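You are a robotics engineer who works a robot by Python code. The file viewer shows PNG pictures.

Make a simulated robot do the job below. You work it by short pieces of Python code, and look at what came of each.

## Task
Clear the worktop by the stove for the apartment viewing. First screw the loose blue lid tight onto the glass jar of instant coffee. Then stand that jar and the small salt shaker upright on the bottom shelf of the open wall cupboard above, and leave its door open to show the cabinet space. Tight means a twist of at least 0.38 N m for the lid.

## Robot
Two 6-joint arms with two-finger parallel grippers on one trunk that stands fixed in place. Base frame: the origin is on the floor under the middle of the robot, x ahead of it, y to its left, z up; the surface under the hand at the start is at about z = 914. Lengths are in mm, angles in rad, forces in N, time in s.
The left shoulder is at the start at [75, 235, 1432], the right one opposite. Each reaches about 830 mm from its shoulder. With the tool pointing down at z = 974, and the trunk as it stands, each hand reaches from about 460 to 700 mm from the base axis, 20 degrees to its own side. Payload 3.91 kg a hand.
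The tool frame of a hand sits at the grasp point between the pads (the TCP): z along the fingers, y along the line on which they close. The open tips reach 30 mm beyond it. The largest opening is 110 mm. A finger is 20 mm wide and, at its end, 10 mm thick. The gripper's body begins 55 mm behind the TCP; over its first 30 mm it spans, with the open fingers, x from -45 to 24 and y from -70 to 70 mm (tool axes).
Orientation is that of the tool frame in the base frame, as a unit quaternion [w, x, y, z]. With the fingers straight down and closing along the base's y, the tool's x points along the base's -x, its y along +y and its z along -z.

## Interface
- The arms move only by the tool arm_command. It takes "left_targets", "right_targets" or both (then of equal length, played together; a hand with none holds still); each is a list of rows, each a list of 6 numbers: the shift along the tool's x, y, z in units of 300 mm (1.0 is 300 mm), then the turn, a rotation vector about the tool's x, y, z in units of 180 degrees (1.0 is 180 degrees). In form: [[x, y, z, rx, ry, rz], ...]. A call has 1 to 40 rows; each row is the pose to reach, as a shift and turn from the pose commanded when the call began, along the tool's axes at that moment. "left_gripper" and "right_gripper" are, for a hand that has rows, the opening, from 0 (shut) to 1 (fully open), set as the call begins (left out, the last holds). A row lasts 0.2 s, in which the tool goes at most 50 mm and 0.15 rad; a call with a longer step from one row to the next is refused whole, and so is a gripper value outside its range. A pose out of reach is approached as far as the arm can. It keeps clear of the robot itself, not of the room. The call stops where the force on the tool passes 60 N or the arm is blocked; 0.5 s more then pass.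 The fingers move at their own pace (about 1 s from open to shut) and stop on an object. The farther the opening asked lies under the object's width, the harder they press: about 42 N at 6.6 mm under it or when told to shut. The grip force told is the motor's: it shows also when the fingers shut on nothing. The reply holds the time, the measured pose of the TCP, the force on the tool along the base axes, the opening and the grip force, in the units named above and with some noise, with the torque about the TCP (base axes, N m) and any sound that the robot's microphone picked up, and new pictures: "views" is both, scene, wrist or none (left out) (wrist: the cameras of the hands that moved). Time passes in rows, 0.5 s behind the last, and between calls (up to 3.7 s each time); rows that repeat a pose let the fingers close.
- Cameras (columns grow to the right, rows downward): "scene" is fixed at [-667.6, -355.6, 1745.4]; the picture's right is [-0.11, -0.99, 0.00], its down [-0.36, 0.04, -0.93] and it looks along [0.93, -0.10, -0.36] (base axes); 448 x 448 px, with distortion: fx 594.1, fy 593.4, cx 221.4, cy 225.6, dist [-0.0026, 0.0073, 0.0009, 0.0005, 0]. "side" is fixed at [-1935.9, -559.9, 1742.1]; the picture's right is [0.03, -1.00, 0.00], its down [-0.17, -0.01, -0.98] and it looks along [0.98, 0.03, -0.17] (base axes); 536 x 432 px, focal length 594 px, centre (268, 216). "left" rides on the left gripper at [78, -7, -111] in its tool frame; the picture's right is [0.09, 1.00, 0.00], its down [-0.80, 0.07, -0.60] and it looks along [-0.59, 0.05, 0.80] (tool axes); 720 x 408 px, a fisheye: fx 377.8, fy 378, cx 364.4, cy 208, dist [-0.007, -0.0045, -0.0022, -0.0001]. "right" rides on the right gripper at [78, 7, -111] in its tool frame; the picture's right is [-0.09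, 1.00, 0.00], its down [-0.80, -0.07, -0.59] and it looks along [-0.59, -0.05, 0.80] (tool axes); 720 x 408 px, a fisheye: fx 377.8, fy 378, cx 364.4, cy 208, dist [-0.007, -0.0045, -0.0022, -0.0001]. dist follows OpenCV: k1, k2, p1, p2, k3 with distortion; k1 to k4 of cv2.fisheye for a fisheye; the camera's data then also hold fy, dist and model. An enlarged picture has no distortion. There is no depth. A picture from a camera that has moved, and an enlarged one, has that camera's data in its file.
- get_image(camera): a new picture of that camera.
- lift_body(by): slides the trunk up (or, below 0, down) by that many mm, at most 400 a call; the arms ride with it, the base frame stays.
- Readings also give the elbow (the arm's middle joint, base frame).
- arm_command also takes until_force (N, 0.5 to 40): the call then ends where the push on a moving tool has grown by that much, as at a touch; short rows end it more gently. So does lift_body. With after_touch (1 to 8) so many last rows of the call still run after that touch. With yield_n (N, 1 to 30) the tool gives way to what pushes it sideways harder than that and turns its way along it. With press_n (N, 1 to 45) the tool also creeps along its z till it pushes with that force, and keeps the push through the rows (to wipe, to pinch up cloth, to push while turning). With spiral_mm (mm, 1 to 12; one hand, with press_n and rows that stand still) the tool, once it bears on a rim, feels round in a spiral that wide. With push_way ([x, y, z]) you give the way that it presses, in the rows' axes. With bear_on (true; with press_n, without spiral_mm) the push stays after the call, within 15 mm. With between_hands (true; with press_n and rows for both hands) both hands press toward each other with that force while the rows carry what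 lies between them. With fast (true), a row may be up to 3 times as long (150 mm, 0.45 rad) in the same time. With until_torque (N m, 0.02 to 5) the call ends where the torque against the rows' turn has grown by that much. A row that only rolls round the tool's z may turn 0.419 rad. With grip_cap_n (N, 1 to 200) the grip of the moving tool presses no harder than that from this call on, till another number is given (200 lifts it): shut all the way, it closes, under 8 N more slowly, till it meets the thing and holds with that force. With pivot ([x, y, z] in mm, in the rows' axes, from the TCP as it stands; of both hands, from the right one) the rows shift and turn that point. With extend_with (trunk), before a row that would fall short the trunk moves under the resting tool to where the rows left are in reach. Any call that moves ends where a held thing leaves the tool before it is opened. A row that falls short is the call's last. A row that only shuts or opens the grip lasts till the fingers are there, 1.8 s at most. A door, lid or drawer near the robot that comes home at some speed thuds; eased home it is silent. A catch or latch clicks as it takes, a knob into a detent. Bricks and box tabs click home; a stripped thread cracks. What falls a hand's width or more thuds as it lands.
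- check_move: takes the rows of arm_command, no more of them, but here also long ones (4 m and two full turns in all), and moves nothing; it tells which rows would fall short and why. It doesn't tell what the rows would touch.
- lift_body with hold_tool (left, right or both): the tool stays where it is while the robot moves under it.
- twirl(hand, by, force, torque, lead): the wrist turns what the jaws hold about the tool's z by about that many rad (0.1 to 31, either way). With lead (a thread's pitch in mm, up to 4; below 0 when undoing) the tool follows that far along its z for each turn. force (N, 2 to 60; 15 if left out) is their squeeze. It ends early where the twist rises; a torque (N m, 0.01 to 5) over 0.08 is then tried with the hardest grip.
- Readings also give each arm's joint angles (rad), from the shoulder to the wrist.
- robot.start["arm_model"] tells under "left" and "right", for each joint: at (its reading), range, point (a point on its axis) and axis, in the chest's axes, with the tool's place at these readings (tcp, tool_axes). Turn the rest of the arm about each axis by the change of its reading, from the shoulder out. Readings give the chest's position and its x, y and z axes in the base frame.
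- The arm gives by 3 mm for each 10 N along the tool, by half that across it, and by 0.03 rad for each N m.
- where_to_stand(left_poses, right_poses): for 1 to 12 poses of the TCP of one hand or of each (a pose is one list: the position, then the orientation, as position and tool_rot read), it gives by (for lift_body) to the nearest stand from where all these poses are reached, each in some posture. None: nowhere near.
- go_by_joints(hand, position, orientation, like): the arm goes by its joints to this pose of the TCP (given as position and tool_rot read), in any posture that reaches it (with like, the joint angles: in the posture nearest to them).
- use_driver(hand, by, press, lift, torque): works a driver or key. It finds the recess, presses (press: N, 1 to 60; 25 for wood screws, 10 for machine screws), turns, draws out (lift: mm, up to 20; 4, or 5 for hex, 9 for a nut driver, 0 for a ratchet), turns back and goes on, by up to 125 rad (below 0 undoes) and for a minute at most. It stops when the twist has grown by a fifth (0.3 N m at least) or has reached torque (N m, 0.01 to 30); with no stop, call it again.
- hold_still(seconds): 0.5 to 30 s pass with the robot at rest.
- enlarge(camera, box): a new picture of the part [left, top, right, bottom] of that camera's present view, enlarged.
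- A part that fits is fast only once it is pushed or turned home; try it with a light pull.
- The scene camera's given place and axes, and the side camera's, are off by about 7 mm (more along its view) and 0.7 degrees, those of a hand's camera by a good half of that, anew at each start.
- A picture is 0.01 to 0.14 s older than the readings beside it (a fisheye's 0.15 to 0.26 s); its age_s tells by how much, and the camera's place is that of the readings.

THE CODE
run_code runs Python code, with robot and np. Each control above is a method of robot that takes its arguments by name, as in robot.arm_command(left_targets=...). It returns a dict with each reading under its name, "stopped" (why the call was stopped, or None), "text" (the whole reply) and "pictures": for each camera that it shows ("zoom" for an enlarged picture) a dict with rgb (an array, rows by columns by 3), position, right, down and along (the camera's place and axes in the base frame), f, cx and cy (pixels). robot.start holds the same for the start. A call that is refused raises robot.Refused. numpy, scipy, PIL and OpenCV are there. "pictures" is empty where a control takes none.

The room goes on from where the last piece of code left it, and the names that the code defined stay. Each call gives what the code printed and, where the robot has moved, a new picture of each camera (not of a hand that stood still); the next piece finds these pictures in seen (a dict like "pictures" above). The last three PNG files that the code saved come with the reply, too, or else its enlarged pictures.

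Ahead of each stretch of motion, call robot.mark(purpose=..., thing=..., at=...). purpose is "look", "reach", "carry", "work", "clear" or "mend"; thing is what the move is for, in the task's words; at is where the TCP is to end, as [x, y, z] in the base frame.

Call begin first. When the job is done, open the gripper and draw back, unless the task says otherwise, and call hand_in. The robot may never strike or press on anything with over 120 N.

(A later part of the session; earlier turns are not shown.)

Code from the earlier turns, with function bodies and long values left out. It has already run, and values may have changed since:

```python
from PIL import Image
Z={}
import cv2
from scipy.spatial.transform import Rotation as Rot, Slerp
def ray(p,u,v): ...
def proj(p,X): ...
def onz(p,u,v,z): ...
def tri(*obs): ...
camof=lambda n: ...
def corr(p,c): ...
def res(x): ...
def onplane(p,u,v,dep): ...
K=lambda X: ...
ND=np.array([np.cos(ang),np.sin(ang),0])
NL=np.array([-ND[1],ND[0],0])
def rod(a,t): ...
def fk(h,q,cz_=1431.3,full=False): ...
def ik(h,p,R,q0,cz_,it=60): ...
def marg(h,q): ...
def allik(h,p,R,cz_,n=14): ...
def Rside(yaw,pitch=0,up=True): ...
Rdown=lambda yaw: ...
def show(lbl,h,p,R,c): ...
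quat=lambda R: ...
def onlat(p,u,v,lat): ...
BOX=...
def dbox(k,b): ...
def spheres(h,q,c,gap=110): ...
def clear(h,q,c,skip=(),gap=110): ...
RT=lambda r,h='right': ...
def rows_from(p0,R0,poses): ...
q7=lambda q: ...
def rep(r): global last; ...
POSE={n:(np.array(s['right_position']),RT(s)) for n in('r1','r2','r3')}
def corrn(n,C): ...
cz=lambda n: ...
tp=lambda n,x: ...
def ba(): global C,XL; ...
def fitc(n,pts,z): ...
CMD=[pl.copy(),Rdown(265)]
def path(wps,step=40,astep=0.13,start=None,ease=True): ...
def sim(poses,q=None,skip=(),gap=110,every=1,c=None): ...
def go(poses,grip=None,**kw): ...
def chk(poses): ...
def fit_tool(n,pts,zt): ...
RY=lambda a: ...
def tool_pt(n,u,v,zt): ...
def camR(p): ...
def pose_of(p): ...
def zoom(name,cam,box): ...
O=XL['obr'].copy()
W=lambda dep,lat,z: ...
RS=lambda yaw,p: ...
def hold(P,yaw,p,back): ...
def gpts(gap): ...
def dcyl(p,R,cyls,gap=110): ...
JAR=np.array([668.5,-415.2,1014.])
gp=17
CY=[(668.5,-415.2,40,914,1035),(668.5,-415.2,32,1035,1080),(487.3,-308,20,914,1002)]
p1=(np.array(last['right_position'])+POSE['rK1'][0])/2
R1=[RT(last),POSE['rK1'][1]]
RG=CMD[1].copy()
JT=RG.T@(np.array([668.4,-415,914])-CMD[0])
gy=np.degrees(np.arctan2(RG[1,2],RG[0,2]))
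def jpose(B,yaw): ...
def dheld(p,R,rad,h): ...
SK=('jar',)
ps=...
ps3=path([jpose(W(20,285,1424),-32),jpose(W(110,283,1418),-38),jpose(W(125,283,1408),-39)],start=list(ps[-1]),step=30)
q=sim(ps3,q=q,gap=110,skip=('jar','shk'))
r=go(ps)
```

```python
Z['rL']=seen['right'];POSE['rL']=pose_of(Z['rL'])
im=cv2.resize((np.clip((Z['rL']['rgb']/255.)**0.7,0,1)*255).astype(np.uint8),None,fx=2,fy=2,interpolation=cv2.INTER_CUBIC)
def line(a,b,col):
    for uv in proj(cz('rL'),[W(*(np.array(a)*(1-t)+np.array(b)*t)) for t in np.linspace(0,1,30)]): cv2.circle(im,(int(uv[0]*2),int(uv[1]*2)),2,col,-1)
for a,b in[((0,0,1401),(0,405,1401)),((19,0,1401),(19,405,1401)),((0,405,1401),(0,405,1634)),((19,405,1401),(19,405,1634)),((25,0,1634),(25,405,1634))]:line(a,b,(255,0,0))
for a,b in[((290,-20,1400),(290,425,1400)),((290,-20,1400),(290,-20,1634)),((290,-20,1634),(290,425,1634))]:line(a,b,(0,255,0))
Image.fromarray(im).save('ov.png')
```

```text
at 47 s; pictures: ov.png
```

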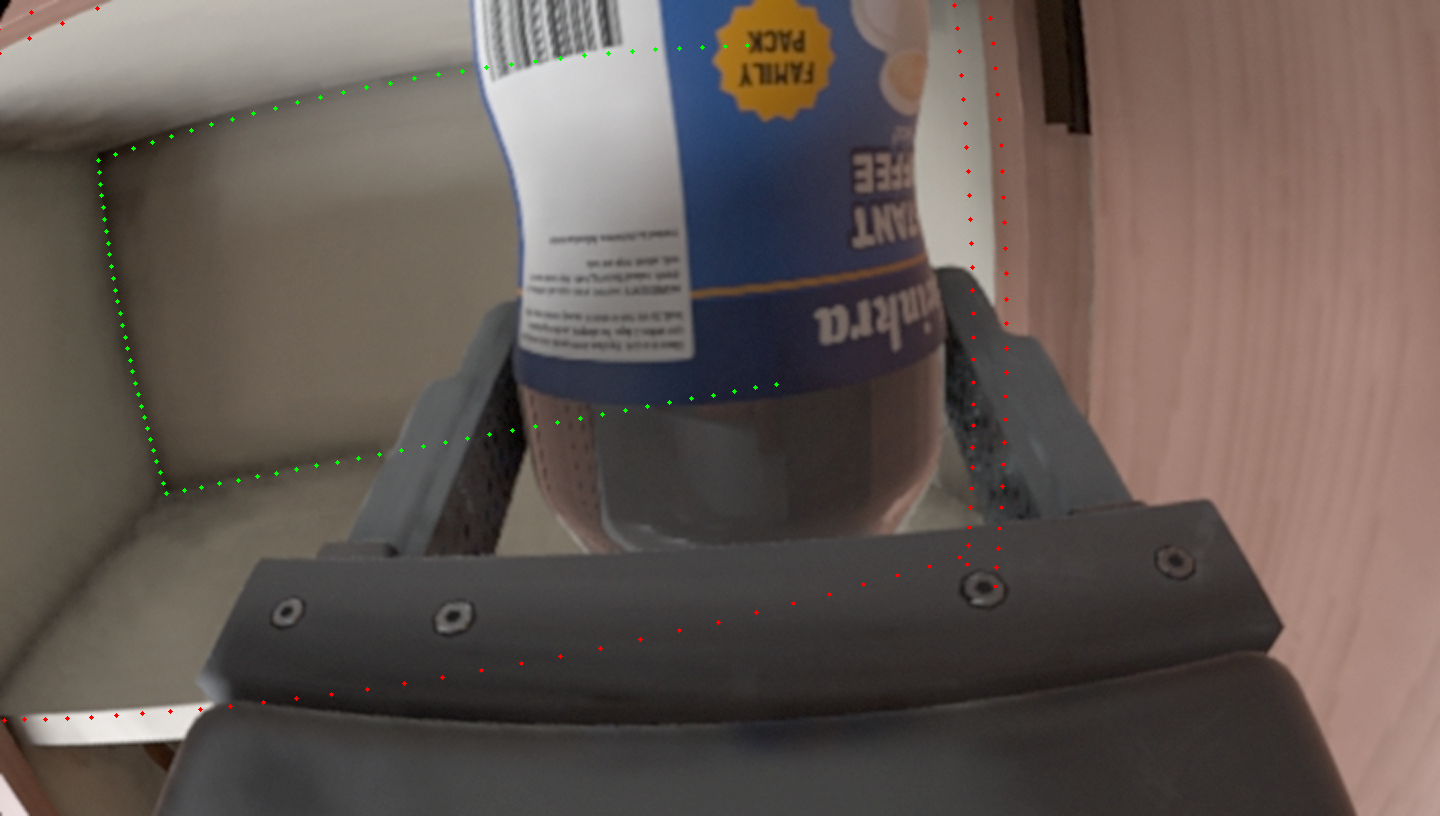

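```python
ps3=path([jpose(W(20,294,1423),-32),jpose(W(105,294,1417),-38),jpose(W(120,294,1407),-39)],step=28)
robot.mark(purpose='carry',thing='glass jar of instant coffee',at=[float(a) for a in jpose(W(120,294,1401),-39)[0]])
r=go(ps3)
if not r['stopped']:
    c0=[CMD[0].copy(),CMD[1].copy()]
    r=go(path([jpose(W(120,294,1389),-39)],step=2,ease=False),until_force=5)
    print(K(np.array(r['right_position'])+RT(r)@JT))
zoom('scM','scene',[170,60,320,210]);zoom('sdM','side',[240,130,330,215]);
```

```text
stop: None t 50.1 p [645.2, -571.0, 1507.2] F [0.4, 0.7, -5.2] M [0.0, 0.06, 0.03] gap 79.4 41.9 q [0.887, 0.993, 0.0, 1.59, 0.202, -1.457, 0.592] chest [5.4, -1.1, 1432.3]
   z [ 0.741 -0.6   -0.302] x [-0.233  0.191 -0.953] xyaw 140.7 {"right joints allow a turn about the tool's z of": [2.269, -3.491]}
stop: stopped in row 10 (right hand): the force on the tool changed by as much as was asked; the commanded pose now lies on the row's line, as far along as the tool got t 52.6 p [646.2, -570.3, 1494.5] F [0.5, -0.8, -3.7] M [0.04, 0.03, 0.01] gap 79.4 41.7 q [0.857, 0.988, 0.0, 1.597, 0.195, -1.44, 0.607] chest [4.9, -0.8, 1432.2]
   z [ 0.74  -0.602 -0.301] x [-0.234  0.19  -0.954] xyaw 140.9 {"right joints allow a turn about the tool's z of": [2.269, -3.491], 'stopped in row 10 (right hand)': "the force on the tool changed by as much as was asked; the commanded pose now lies on the row's line, as far along as the tool got"}
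[ 120.047  295.498 1395.15 ]
at 53 s; pictures: scene, right, side, scM.png, sdM.png
```

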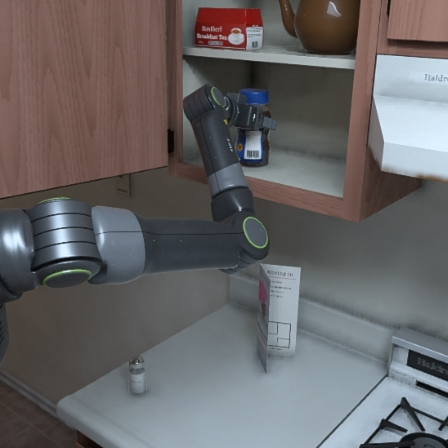

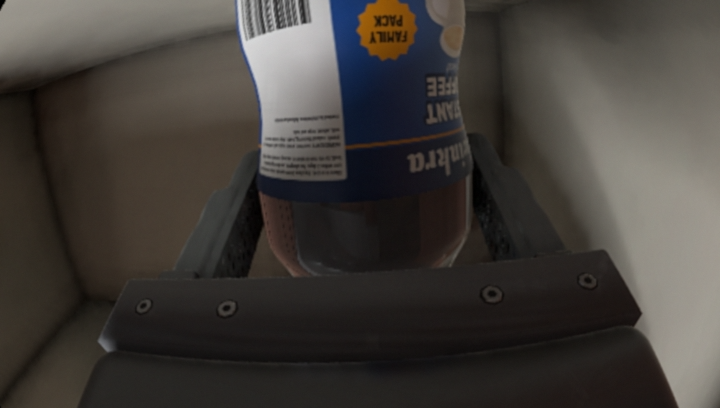

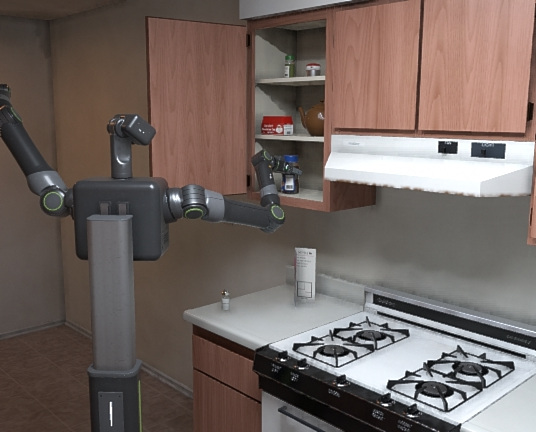

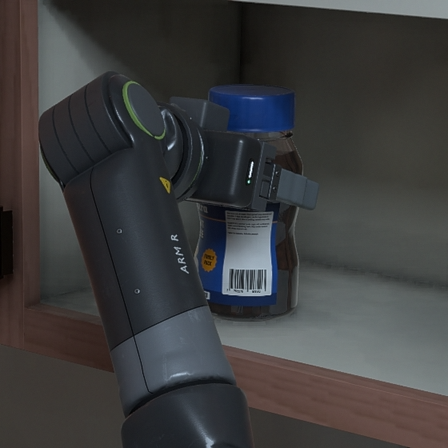

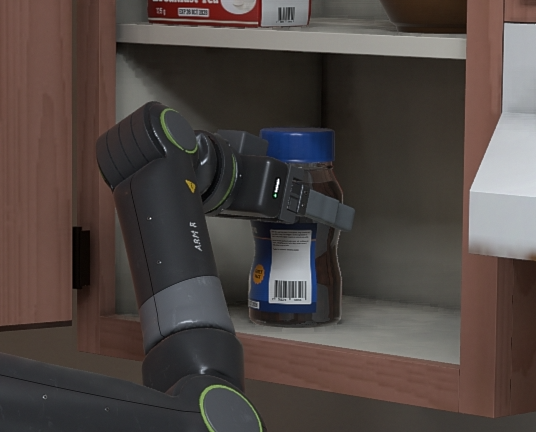

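```python
robot.mark(purpose='clear',thing='glass jar of instant coffee',at=[float(a) for a in W(-75,300,1505)])
CMD[:]=[np.array([c0[0][0],c0[0][1],1494.3]),c0[1]]
r=go([(CMD[0]+[0,0,-1],CMD[1])]*2,grip=1.0)
SH=np.array([487.3,-308,914+46.]);sy=-15;sp=33
Bj=W(120,295.5,1395);CY=[(Bj[0],Bj[1],40,1395,1562),(487.3,-308,20,914,1002)]
ps=path([(W(40,291,1503),RS(-38,17)),(W(-62,297,1497),RS(-29,17)),(W(-105,315,1400),RS(-24,17)),(W(-150,345,1200),RS(-19,22)),hold(SH+[0,0,25],sy,sp,62),hold(SH,sy,sp,45)],step=42)
for p,R in ps:print(K(p).round(),dcyl(p,R,CY,110))
q=sim(ps,skip=('jar','shk'));chk(ps)
```

```text
stop: None t 54.0 p [644.7, -569.3, 1493.6] F [0.1, 0.2, 0.4] M [0.01, -0.01, 0.0] gap 109.5 0.2 q [0.853, 0.988, 0.0, 1.597, 0.195, -1.438, 0.609] chest [4.8, -0.2, 1430.5]
   z [ 0.741 -0.599 -0.302] x [-0.235  0.19  -0.953] xyaw 141.1 {"right joints allow a turn about the tool's z of": [2.269, -3.491]}
[  89.  291. 1498.] [ 14. 450.]
[  48.  291. 1503.] [ 25. 446.]
[   8.  291. 1502.] [ 49. 442.]
[ -32.  293. 1500.] [ 80. 439.]
[ -70.  300. 1492.] [110. 432.]
[ -88.  307. 1456.] [123. 398.]
[-100.  312. 1418.] [131. 361.]
[-111.  319. 1380.] [140. 326.]
[-120.  325. 1341.] [157. 293.]
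[-128.  331. 1301.] [180. 259.]
[-136.  336. 1262.] [209. 225.]
[-144.  342. 1223.] [242. 192.]
[-155.  347. 1184.] [278. 164.]
[-174.  348. 1148.] [318. 126.]
[-195.  347. 1114.] [359.  91.]
[-216.  345. 1079.] [399.  61.]
[-231.  342. 1042.] [431.  44.]
[-230.  344. 1002.] [456.  37.]
[-222.  349.  985.] [463.  35.]
0 [ 630. -558. 1498.] [ 0.83  1.01  1.67  0.22 -1.49  0.64]  0.52 [('sideL', 41, 'finger'), ('bottom', 43, 'cam')]
1 [ 602. -530. 1503.] [ 0.8   1.04  1.83  0.25 -1.61  0.69]  0.4 [('sideL', 41, 'finger'), ('door', 61, 'finger')]
2 [ 573. -501. 1502.] [ 0.76  1.09  1.98  0.33 -1.68  0.75]  0.33 [('sideL', 40, 'finger'), ('door', 56, 'finger')]
3 [ 546. -472. 1500.] [ 0.72  1.15  2.13  0.41 -1.74  0.83]  0.27 [('sideL', 46, 'finger'), ('door', 53, 'finger')]
4 [ 524. -440. 1492.] [ 0.7   1.17  2.26  0.48 -1.78  0.9 ]  0.23 [('door', 55, 'finger'), ('sideL', 71, 'finger')]
5 [ 516. -422. 1456.] [ 0.6   1.12  2.34  0.42 -1.76  0.93]  0.17 [('door', 53, 'finger'), ('bottom', 62, 'finger')]
6 [ 511. -410. 1418.] [ 0.49  1.05  2.4   0.32 -1.73  0.92]  0.12 [('door', 51, 'finger'), ('bottom', 52, 'finger')]
7 [ 508. -398. 1380.] [ 0.4   0.93  2.43  0.21 -1.69  0.86]  0.09 [('door', 48, 'finger'), ('bottom', 61, 'finger')]
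8 [ 506. -387. 1341.] [ 0.31  0.8   2.43  0.1  -1.63  0.78]  0.08 [('door', 62, 'finger'), ('bottom', 75, 'finger')]
9 [ 505. -377. 1301.] [ 0.21  0.66  2.42  0.   -1.54  0.7 ]  0.09 [('door', 89, 'hand'), ('bottom', 102, 'finger')]
10 [ 503. -368. 1262.] [ 0.13  0.54  2.39 -0.07 -1.43  0.62]  0.13 [('door', 104, 'hand'), ('bottom', 134, 'finger')]
11 [ 501. -358. 1223.] [ 0.05  0.43  2.34 -0.13 -1.3   0.55]  0.17 [('stove', 119, 'fore'), ('door', 127, 'hand')]
12 [ 496. -347. 1184.] [-0.03  0.32  2.29 -0.17 -1.19  0.49]  0.22 [('stove', 115, 'fore'), ('counter', 146, 'fore')]
13 [ 484. -333. 1148.] [-0.1   0.22  2.26 -0.2  -1.1   0.42]  0.25 [('stove', 126, 'fore'), ('counter', 162, 'fore')]
14 [ 468. -318. 1114.] [-0.18  0.12  2.23 -0.22 -1.01  0.36]  0.29 [('stove', 149, 'fore'), ('counter', 153, 'cam')]
15 [ 452. -305. 1079.] [-0.25  0.05  2.18 -0.23 -0.92  0.3 ]  0.33 [('counter', 123, 'cam'), ('stove', 176, 'fore')]
16 [ 440. -296. 1042.] [-0.3   0.    2.11 -0.22 -0.83  0.27]  0.4 [('counter', 92, 'cam'), ('stove', 194, 'fore')]
17 [ 441. -296. 1002.] [-0.3   0.01  1.99 -0.23 -0.73  0.29]  0.41 [('counter', 56, 'cam'), ('stove', 191, 'fore')]
18 [ 451. -298.  985.] [-0.27  0.02  1.91 -0.24 -0.68  0.32]  0.42 [('counter', 38, 'cam'), ('stove', 184, 'fore')]
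every row is in reach
at 54 s; pictures: scene, right, side
```

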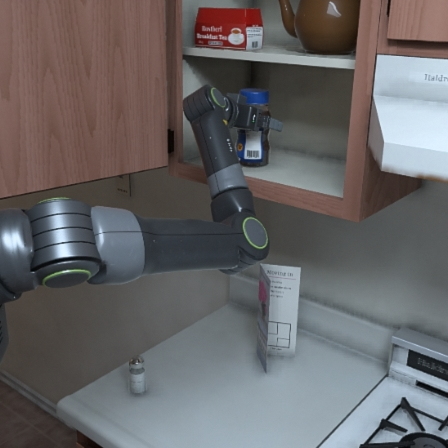

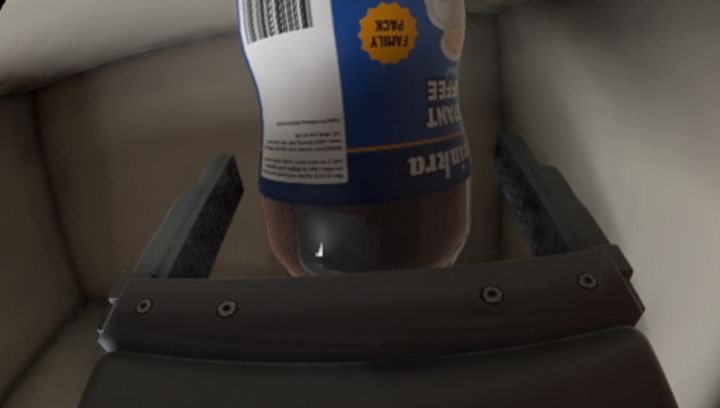

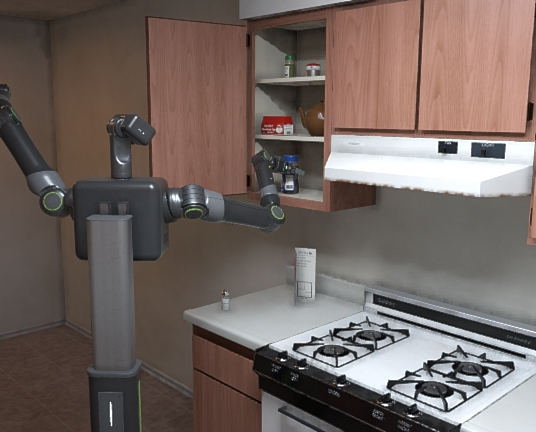

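```python
robot.mark(purpose='clear',thing='glass jar of instant coffee',at=[float(a) for a in W(-62,297,1495)])
r=go(path([(W(40,289,1503),RS(-38,17)),(W(-62,297,1495),RS(-29,17))],step=40))
if not r['stopped']:
    ps=path([(W(-90,315,1400),RS(-24,17)),(W(-140,345,1200),RS(-19,22)),hold(SH+[0,0,25],sy,sp,55),hold(SH,sy,sp,42)],step=44)
    robot.mark(purpose='reach',thing='small salt shaker',at=[float(a) for a in hold(SH,sy,sp,10)[0]])
    r=go(ps,grip=0.68)
zoom('rN1','right',[220,0,520,290]);zoom('lN','left',[0,30,80,130]);zoom('sdN','side',[200,260,260,320]);print(POSE['rN1'][0],CMD[0])
```

```text
stop: None t 55.7 p [529.0, -446.6, 1496.4] F [-0.2, 0.1, 0.4] M [0.0, 0.0, 0.0] gap 109.5 0.1 q [0.707, 1.171, 0.0, 2.225, 0.471, -1.768, 0.888] chest [4.8, 0.2, 1431.4]
   z [ 0.835 -0.464 -0.296] x [-0.259  0.144 -0.955] xyaw 151.0 {"right joints allow a turn about the tool's z of": [2.094, -3.84]}
stop: None t 59.5 p [453.5, -298.1, 983.1] F [-0.5, -0.5, 0.0] M [-0.01, 0.0, 0.02] gap 74.5 0.1 q [-0.26, 0.021, 0.0, 1.887, -0.251, -0.665, 0.335] chest [3.0, 1.3, 1431.6]
   z [ 0.81  -0.217 -0.545] x [-0.527  0.137 -0.838] xyaw 165.4 {"right joints allow a turn about the tool's z of": [2.618, -3.316]}
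[ 453.393 -298.65   983.321] [ 453.276 -298.883  982.875]
at 60 s; pictures: scene, right, side, rN1.png, lN.png, sdN.png
```

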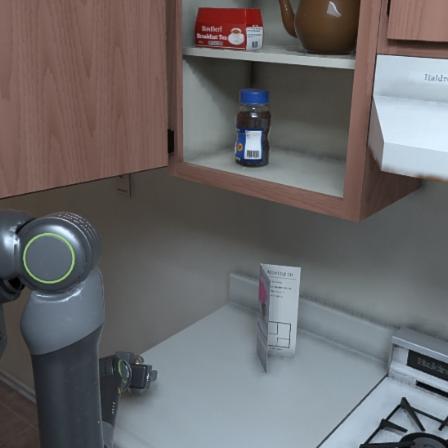

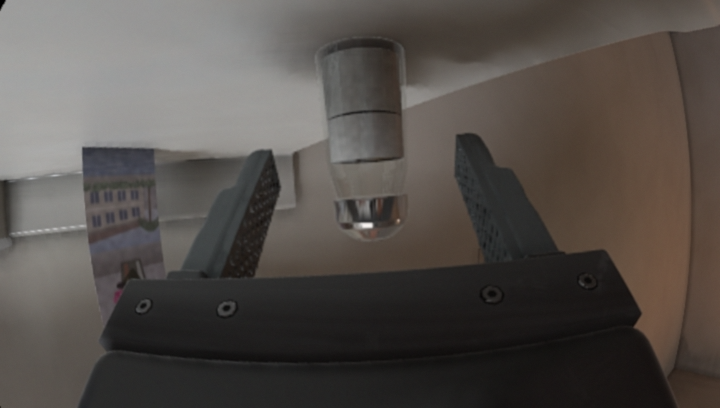

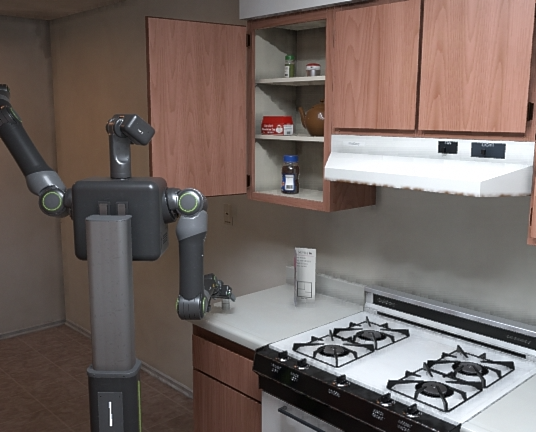

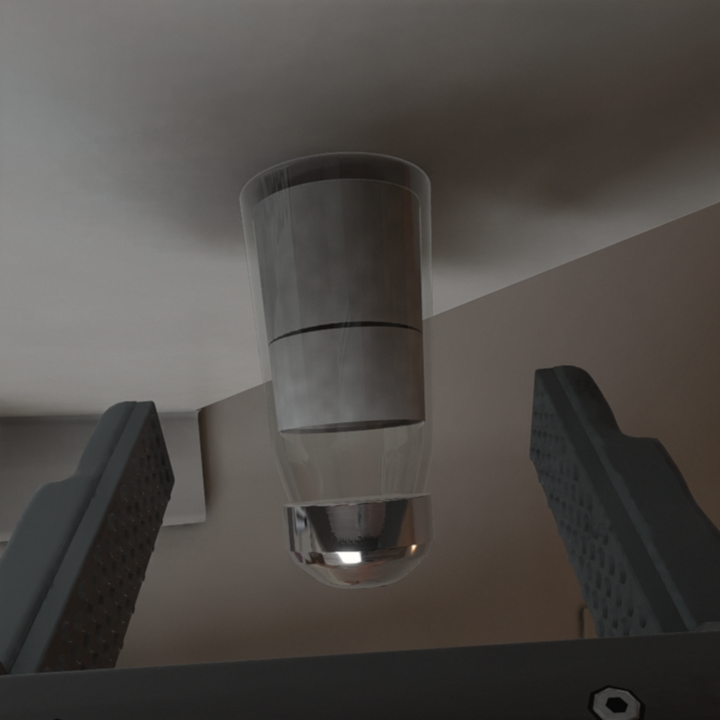

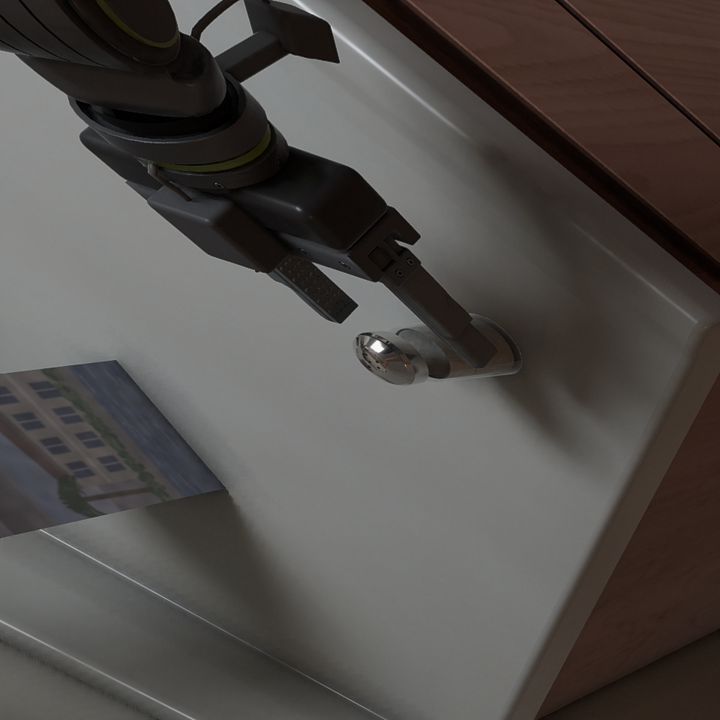

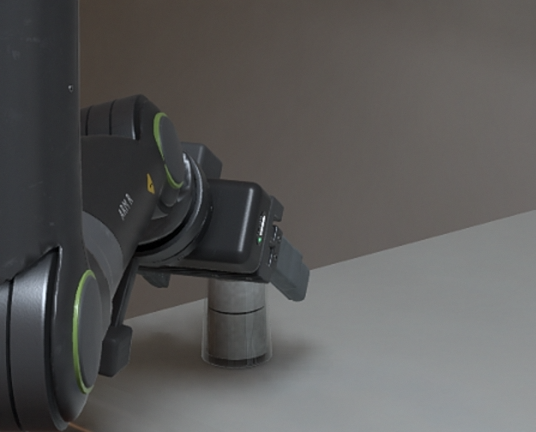

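```python
def axis_from(n,a,b,rad):
    o,d1=ray(cz(n),*a);_,d2=ray(cz(n),*b);d1=d1[:2]/np.linalg.norm(d1[:2]);d2=d2[:2]/np.linalg.norm(d2[:2])
    m=(d1+d2)/np.linalg.norm(d1+d2);return o[:2]+m*rad/np.sin(np.arccos(d1@d2)/2)
a1=axis_from('rN1',(240,200),(431,185),20);a2=axis_from('rN1',(286,510),(431,497),16.3);print(a1,a2)
xy=(a1+a2+SH[:2])/3
assert np.linalg.norm(xy-SH[:2])<5
SH=np.array([*xy,914+41.])
tgt=hold(SH,sy,sp,10)
robot.mark(purpose='reach',thing='small salt shaker',at=[float(a) for a in tgt[0]])
r=go(path([tgt],step=16),grip=0.55)
if not r['stopped']: r=go([tuple(CMD)],grip=0,grip_cap_n=20)
RG=CMD[1].copy();JT=RG.T@(np.array([*xy,914])-CMD[0]);gy=sy;print(JT)
SK=('jar','shk')
ps=path([jpose([xy[0]+3,xy[1]-4,960],sy),jpose(W(-120,345,1170),-16),jpose(W(-72,325,1340),-18),jpose(W(-52,305,1425),-21),jpose(W(5,235,1430),-33),jpose(W(80,172,1418),-45),jpose(W(100,168,1403),-46)],step=40)
for p,R in ps:print(K(p+R@JT).round(),dheld(p,R,20,88),dcyl(p,R,CY[:1],70))
q=sim(ps,gap=40,skip=('jar','shk'));chk(ps)
```

```text
[ 486.5   -306.474] [ 493.56  -308.758]
stop: None t 60.9 p [482.2, -306.4, 960.6] F [-0.2, 0.3, -1.1] M [0.03, 0.0, 0.01] gap 60.1 0.1 q [-0.18, 0.059, 0.0, 1.747, -0.272, -0.614, 0.401] chest [3.0, 1.3, 1431.6]
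   z [ 0.81  -0.217 -0.545] x [-0.527  0.139 -0.838] xyaw 165.2 {"right joints allow a turn about the tool's z of": [2.618, -3.316]}
stop: None t 63.1 p [482.3, -306.0, 960.8] F [0.6, -0.4, 1.9] M [-0.03, -0.04, 0.02] gap 38.1 20.9 q [-0.182, 0.058, 0.0, 1.747, -0.276, -0.611, 0.401] chest [2.9, 1.3, 1431.6]
   z [ 0.813 -0.219 -0.54 ] x [-0.523  0.136 -0.841] xyaw 165.4 {'left_mean force': [-0.03, 0.05, 0.23], 'right_mean force': [0.09, -0.02, 0.15], "right joints allow a turn about the tool's z of": [2.618, -3.316]}
[34.385  0.    32.33 ]
[-186.  369.  934.] [(20, 'counter'), (229, 'leaf')] [449.]
[-181.  368.  973.] [(59, 'counter'), (224, 'leaf')] [416.]
[-172.  365. 1011.] [(97, 'counter'), (215, 'leaf')] [382.]
[-161.  361. 1049.] [(135, 'counter'), (203, 'leaf')] [348.]
[-148.  356. 1086.] [(172, 'counter'), (189, 'leaf')] [315.]
[-135.  351. 1123.] [(175, 'leaf'), (193, 'bottom')] [282.]
[-123.  346. 1160.] [(156, 'bottom'), (162, 'leaf')] [251.]
[-112.  342. 1198.] [(121, 'bottom'), (134, 'sideL')] [220.]
[-100.  339. 1235.] [(91, 'bottom'), (109, 'sideL')] [185.]
[ -89.  335. 1273.] [(69, 'bottom'), (94, 'sideL')] [154.]
[ -79.  330. 1311.] [(59, 'bottom'), (89, 'sideL')] [127.]
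[ -70.  323. 1349.] [(50, 'bottom'), (88, 'sideL')] [111.]
[ -64.  317. 1387.] [(44, 'bottom'), (89, 'sideL')] [105.]
[ -54.  307. 1424.] [(42, 'bottom'), (92, 'sideL')] [97.]
[ -30.  277. 1428.] [(30, 'bottom'), (111, 'sideL')] [86.]
[  -5.  246. 1430.] [(30, 'bottom'), (116, 'shelf2')] [72.]
[  23.  217. 1429.] [(29, 'bottom'), (117, 'shelf2')] [47.]
[  53.  191. 1425.] [(25, 'bottom'), (121, 'shelf2')] [35.]
[  85.  170. 1415.] [(15, 'bottom'), (131, 'shelf2')] [42.]
[ 100.  168. 1403.] [(3, 'bottom'), (143, 'shelf2')] [40.]
0 [ 482. -307.  980.] [-0.19  0.06  1.82 -0.25 -0.68  0.37]  0.46 [('counter', 33, 'cam'), ('stove', 167, 'fore')]
1 [ 485. -311. 1019.] [-0.17  0.09  1.94 -0.2  -0.82  0.35]  0.49 [('counter', 72, 'cam'), ('stove', 158, 'fore')]
2 [ 489. -319. 1058.] [-0.13  0.14  2.04 -0.16 -0.96  0.35]  0.47 [('counter', 111, 'cam'), ('stove', 144, 'fore')]
3 [ 495. -330. 1095.] [-0.09  0.22  2.12 -0.11 -1.09  0.38]  0.39 [('stove', 126, 'fore'), ('counter', 148, 'cam')]
4 [ 500. -343. 1132.] [-0.03  0.33  2.19 -0.04 -1.22  0.44]  0.32 [('stove', 115, 'fore'), ('counter', 147, 'fore')]
5 [ 506. -356. 1169.] [ 0.04  0.45  2.24  0.04 -1.34  0.51]  0.27 [('stove', 119, 'fore'), ('counter', 148, 'fore')]
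6 [ 511. -368. 1206.] [ 0.11  0.58  2.27  0.13 -1.44  0.58]  0.24 [('door', 127, 'hand'), ('stove', 137, 'fore')]
7 [ 516. -378. 1244.] [ 0.19  0.7   2.3   0.24 -1.52  0.67]  0.22 [('door', 101, 'hand'), ('bottom', 129, 'hand')]
8 [ 522. -389. 1282.] [ 0.28  0.82  2.3   0.35 -1.59  0.74]  0.22 [('door', 82, 'hand'), ('bottom', 107, 'hand')]
9 [ 527. -399. 1319.] [ 0.36  0.94  2.28  0.47 -1.63  0.8 ]  0.23 [('door', 74, 'hand'), ('bottom', 80, 'finger')]
10 [ 531. -410. 1357.] [ 0.45  1.05  2.26  0.58 -1.65  0.84]  0.26 [('bottom', 52, 'finger'), ('door', 73, 'finger')]
11 [ 532. -421. 1395.] [ 0.53  1.14  2.22  0.69 -1.67  0.87]  0.29 [('bottom', 41, 'finger'), ('door', 69, 'finger')]
12 [ 532. -429. 1434.] [ 0.63  1.2   2.18  0.77 -1.72  0.86]  0.29 [('bottom', 41, 'finger'), ('door', 74, 'finger')]
13 [ 533. -443. 1470.] [ 0.73  1.24  2.11  0.84 -1.75  0.84]  0.26 [('bottom', 59, 'finger'), ('sideL', 81, 'finger')]
14 [ 529. -481. 1475.] [ 0.68  1.33  2.05  0.84 -1.7   0.88]  0.3 [('bottom', 55, 'finger'), ('sideL', 95, 'finger')]
15 [ 525. -520. 1476.] [ 0.61  1.44  1.99  0.86 -1.61  0.91]  0.4 [('bottom', 55, 'finger'), ('hood2', 77, 'fore')]
16 [ 525. -559. 1476.] [ 0.56  1.49  1.9   0.85 -1.55  0.92]  0.45 [('bottom', 55, 'finger'), ('hood', 66, 'fore')]
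17 [ 529. -598. 1471.] [ 0.54  1.49  1.8   0.81 -1.52  0.9 ]  0.49 [('bottom', 51, 'finger'), ('hood', 66, 'fore')]
18 [ 536. -635. 1462.] [ 0.56  1.44  1.68  0.71 -1.51  0.85]  0.49 [('bottom', 41, 'finger'), ('shelf2', 69, 'hand')]
19 [ 546. -647. 1449.] [ 0.57  1.39  1.63  0.66 -1.49  0.82]  0.52 [('bottom', 29, 'finger'), ('shelf2', 71, 'hand')]
every row is in reach
at 63 s; pictures: scene, right, side
```

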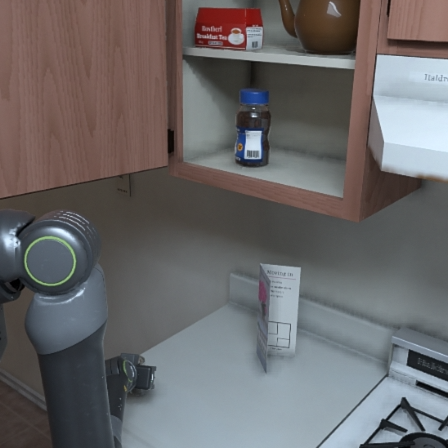

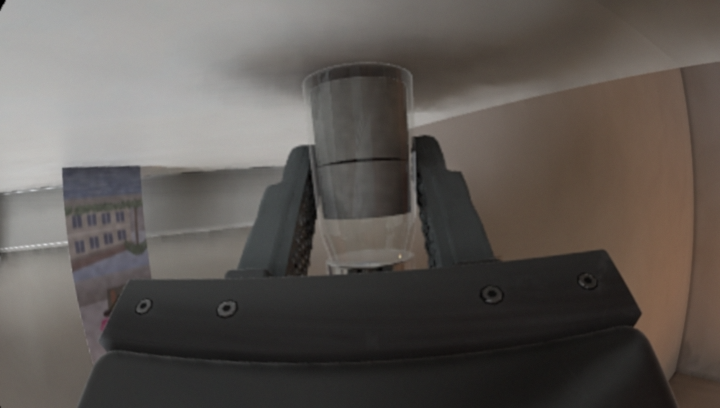

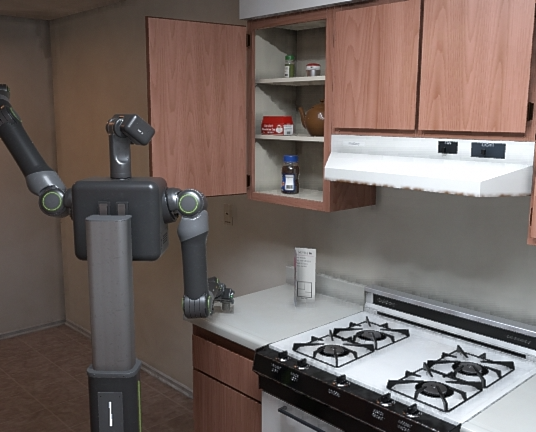

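```python
ps=path([jpose([xy[0]+3,xy[1]-4,960],sy),jpose(W(-120,345,1170),-16),jpose(W(-72,325,1340),-18),jpose(W(-54,303,1425),-21),jpose(W(0,233,1430),-34),jpose(W(80,170,1418),-45),jpose(W(102,166,1403),-46)],step=38)
robot.mark(purpose='carry',thing='small salt shaker',at=[float(a) for a in jpose(W(102,166,1395),-46)[0]])
r=go(ps);c0=[CMD[0].copy(),CMD[1].copy()]
print(K(np.array(r['right_position'])+RT(r)@JT))
zoom('scO','scene',[210,70,360,220]);zoom('sdO','side',[255,140,335,215]);
```

```text
stop: None t 68.5 p [545.4, -649.1, 1452.3] F [0.0, -1.3, -0.8] M [0.03, -0.01, 0.02] gap 38.1 21.2 q [0.569, 1.395, 0.0, 1.632, 0.668, -1.491, 0.819] chest [4.0, -0.8, 1430.8]
   z [ 0.58  -0.604 -0.546] x [-0.382  0.391 -0.838] xyaw 134.3 {"right joints allow a turn about the tool's z of": [2.094, -3.665]}
[ 100.801  166.313 1405.84 ]
at 69 s; pictures: scene, right, side, scO.png, sdO.png
```

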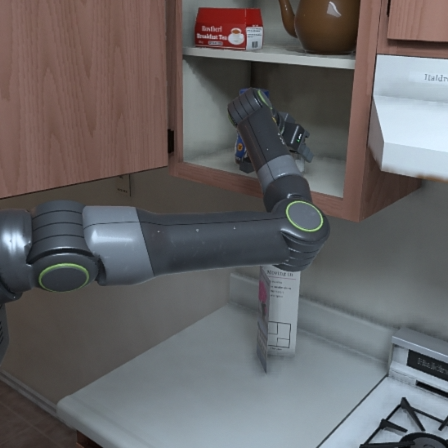

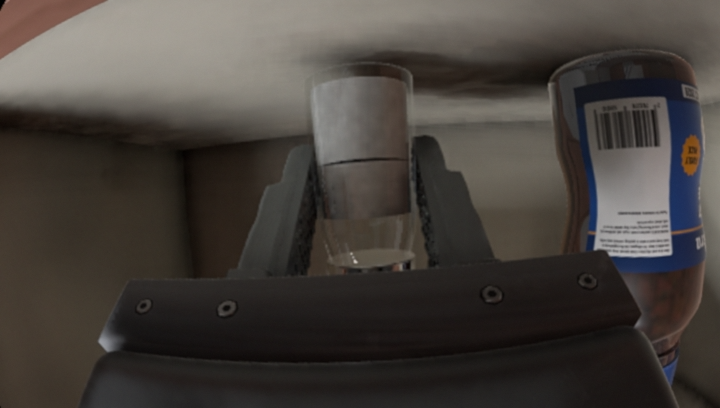

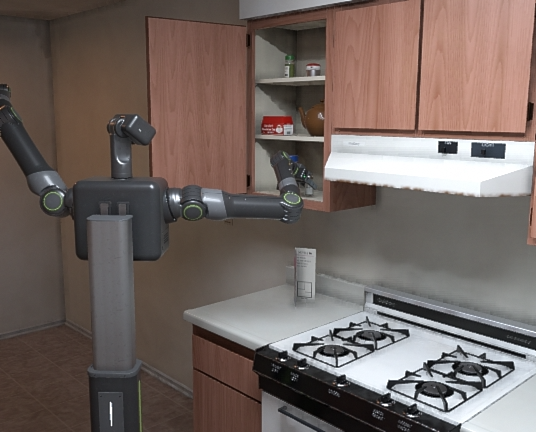

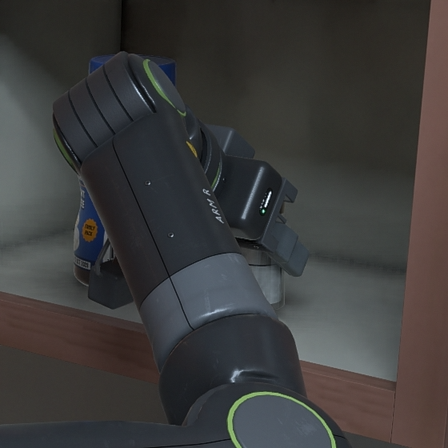

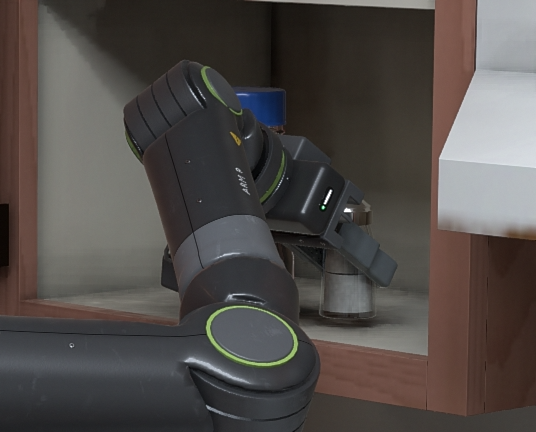

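```python
r=go(path([jpose(W(102,166,1386),-46)],step=1.7,ease=False),until_force=3.5)
print(K(np.array(r['right_position'])+RT(r)@JT))
zoom('sdP','side',[285,165,330,205]);zoom('rP','right',[250,20,480,280]);print(POSE['rP'][0])
```

```text
stop: stopped in row 8 (right hand): the force on the tool changed by as much as was asked; the commanded pose now lies on the row's line, as far along as the tool got t 70.6 p [547.7, -649.0, 1441.3] F [0.5, 0.3, 0.2] M [0.02, -0.06, 0.01] gap 38.1 20.2 q [0.552, 1.384, 0.0, 1.635, 0.654, -1.478, 0.829] chest [4.0, -0.7, 1430.8]
   z [ 0.581 -0.605 -0.544] x [-0.379  0.39  -0.839] xyaw 134.2 {"right joints allow a turn about the tool's z of": [2.094, -3.665], 'stopped in row 8 (right hand)': "the force on the tool changed by as much as was asked; the commanded pose now lies on the row's line, as far along as the tool got"}
[ 102.48   168.048 1394.861]
[ 546.494 -650.146 1442.152]
at 71 s; pictures: scene, right, side, sdP.png, rP.png
```

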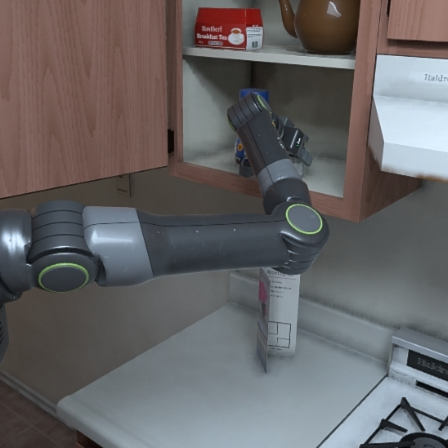

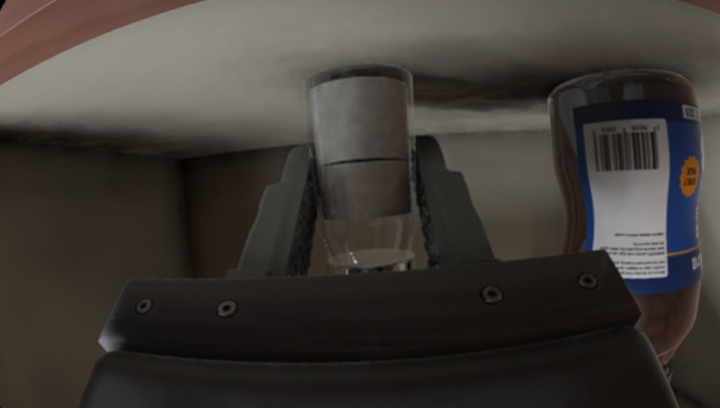

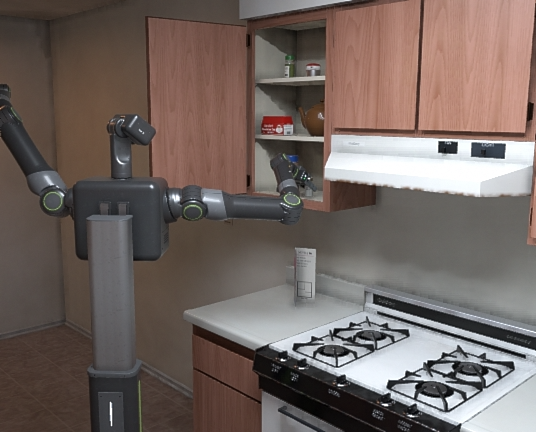

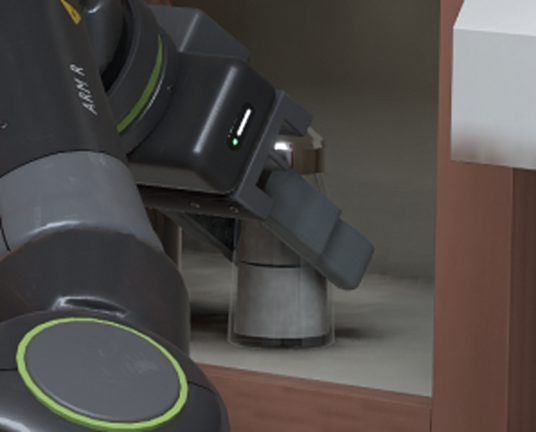

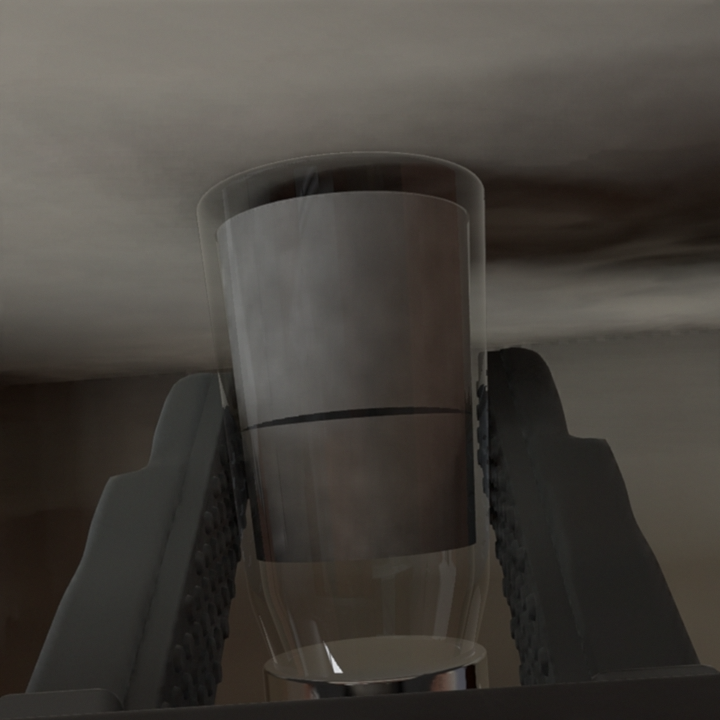

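```python
CMD[:]=[np.array([c0[0][0],c0[0][1],1441.]),c0[1]]
end=W(-85,285,1480)
ps=path([(W(35,172,1470),RS(-45,32)),(W(-25,220,1482),RS(-36,28)),(end,RS(-27,24))],step=32)
CY2=[CY[0],(*W(102,167,0)[:2],20,1395,1484)]
print(np.min([dcyl(p,R,CY2,72) for p,R in ps],0),dcyl(*ps[-1],CY2,72))
q=sim(ps,gap=72,skip=('jar','shk'))
t=robot.check_move(right_targets=[[float(a) for a in row] for row in rows_from(CMD[0],CMD[1],ps)])['text'];print(t)
robot.mark(purpose='clear',thing='small salt shaker',at=[float(a) for a in end])
r=go([tuple(CMD)],grip=0.65)
if 'every row' in t and not r['stopped']:
    r=go(ps)
zoom('rQ','right',[100,0,480,260]);zoom('scQ','scene',[170,0,380,220]);zoom('sdQ','side',[240,130,335,215]);
```

```text
[46. 13.] [127. 146.]
0 [ 536. -643. 1448.] [ 0.51  1.45  1.68  0.71 -1.47  0.88]  0.54 [('bottom', 27, 'finger'), ('hood2', 75, 'fore')]
1 [ 518. -624. 1462.] [ 0.45  1.56  1.78  0.8  -1.46  0.98]  0.54 [('bottom', 41, 'finger'), ('hood', 52, 'fore')]
2 [ 507. -599. 1472.] [ 0.42  1.62  1.87  0.85 -1.47  1.06]  0.54 [('hood', 40, 'fore'), ('bottom', 51, 'finger')]
3 [ 502. -571. 1478.] [ 0.39  1.7   1.96  0.89 -1.42  1.14]  0.56 [('hood', 35, 'fore'), ('bottom', 58, 'finger')]
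4 [ 500. -542. 1481.] [ 0.41  1.69  2.04  0.88 -1.44  1.16]  0.47 [('hood', 35, 'fore'), ('bottom', 62, 'finger')]
5 [ 500. -513. 1482.] [ 0.48  1.61  2.12  0.84 -1.52  1.14]  0.4 [('hood', 42, 'fore'), ('bottom', 64, 'finger')]
6 [ 500. -484. 1482.] [ 0.56  1.5   2.19  0.79 -1.62  1.1 ]  0.33 [('hood', 63, 'fore'), ('bottom', 68, 'finger')]
7 [ 501. -455. 1481.] [ 0.63  1.38  2.25  0.74 -1.72  1.04]  0.26 [('bottom', 76, 'finger'), ('hood2', 90, 'fore')]
8 [ 503. -440. 1480.] [ 0.67  1.31  2.28  0.7  -1.77  1.01]  0.23 [('bottom', 80, 'finger'), ('door', 90, 'finger')]
every row is in reach
stop: None t 71.3 p [547.6, -649.5, 1441.4] F [0.0, -0.2, -0.3] M [0.0, 0.02, 0.01] gap 72.1 0.0 q [0.553, 1.382, 0.0, 1.634, 0.654, -1.478, 0.826] chest [3.8, -0.7, 1430.8]
   z [ 0.581 -0.604 -0.546] x [-0.383  0.389 -0.838] xyaw 134.5 {'left_mean force': [-0.11, -0.1, -0.16], 'right_mean force': [0.27, -0.05, -0.29], "right joints allow a turn about the tool's z of": [2.094, -3.665]}
stop: None t 74.3 p [505.1, -440.6, 1482.0] F [0.5, 0.7, -0.1] M [0.0, 0.01, 0.03] gap 72.1 0.0 q [0.677, 1.297, 0.0, 2.272, 0.695, -1.784, 0.995] chest [4.3, -0.4, 1431.2]
   z [ 0.812 -0.417 -0.409] x [-0.366  0.182 -0.913] xyaw 153.5 {"right joints allow a turn about the tool's z of": [1.92, -3.84]}
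at 74 s; pictures: scene, right, side, rQ.png, scQ.png, sdQ.png
```

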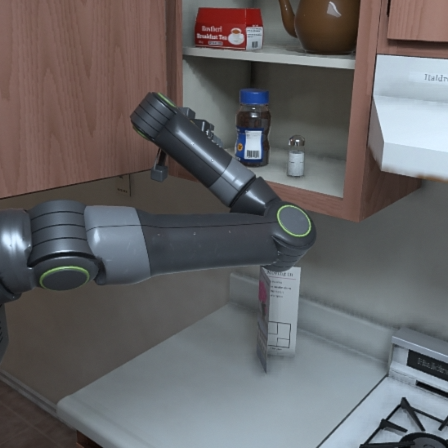

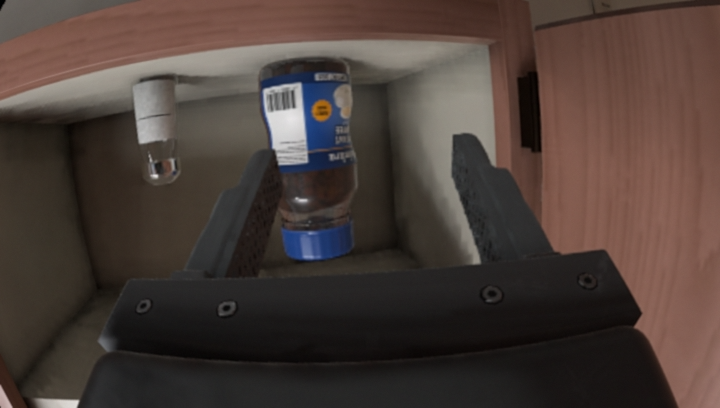

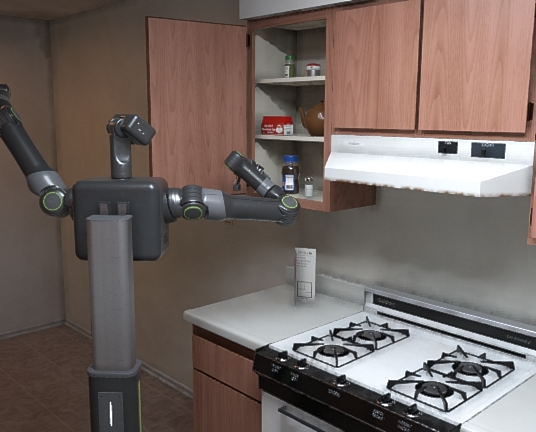

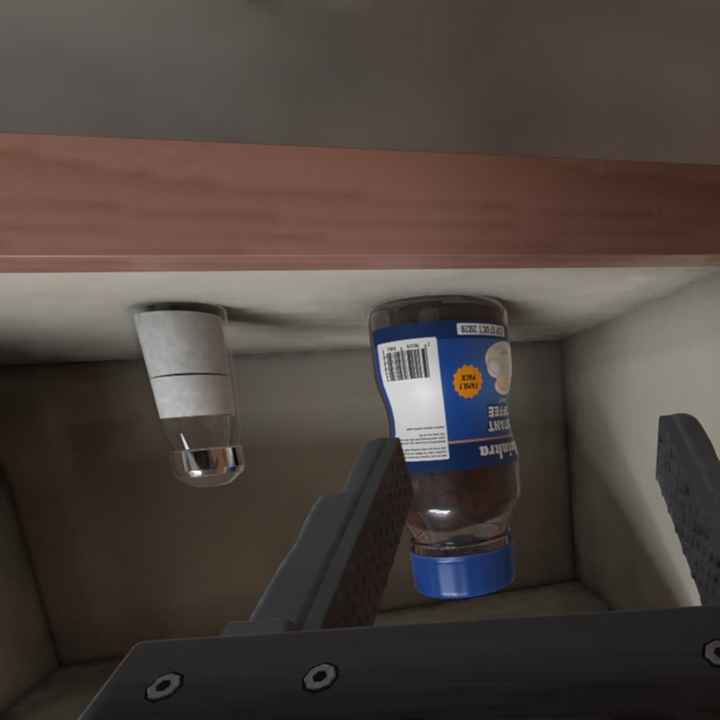

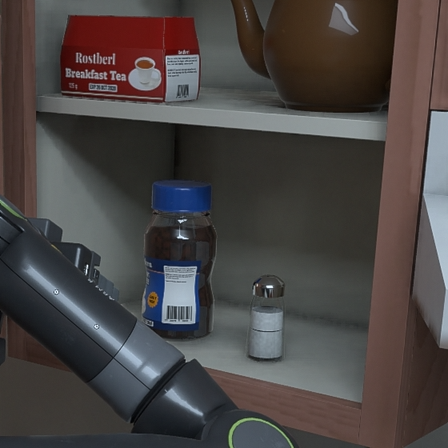

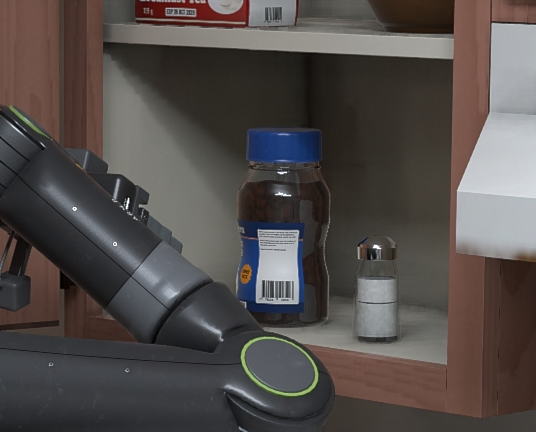

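Request:
hand_in()

```text
Handed in.
```

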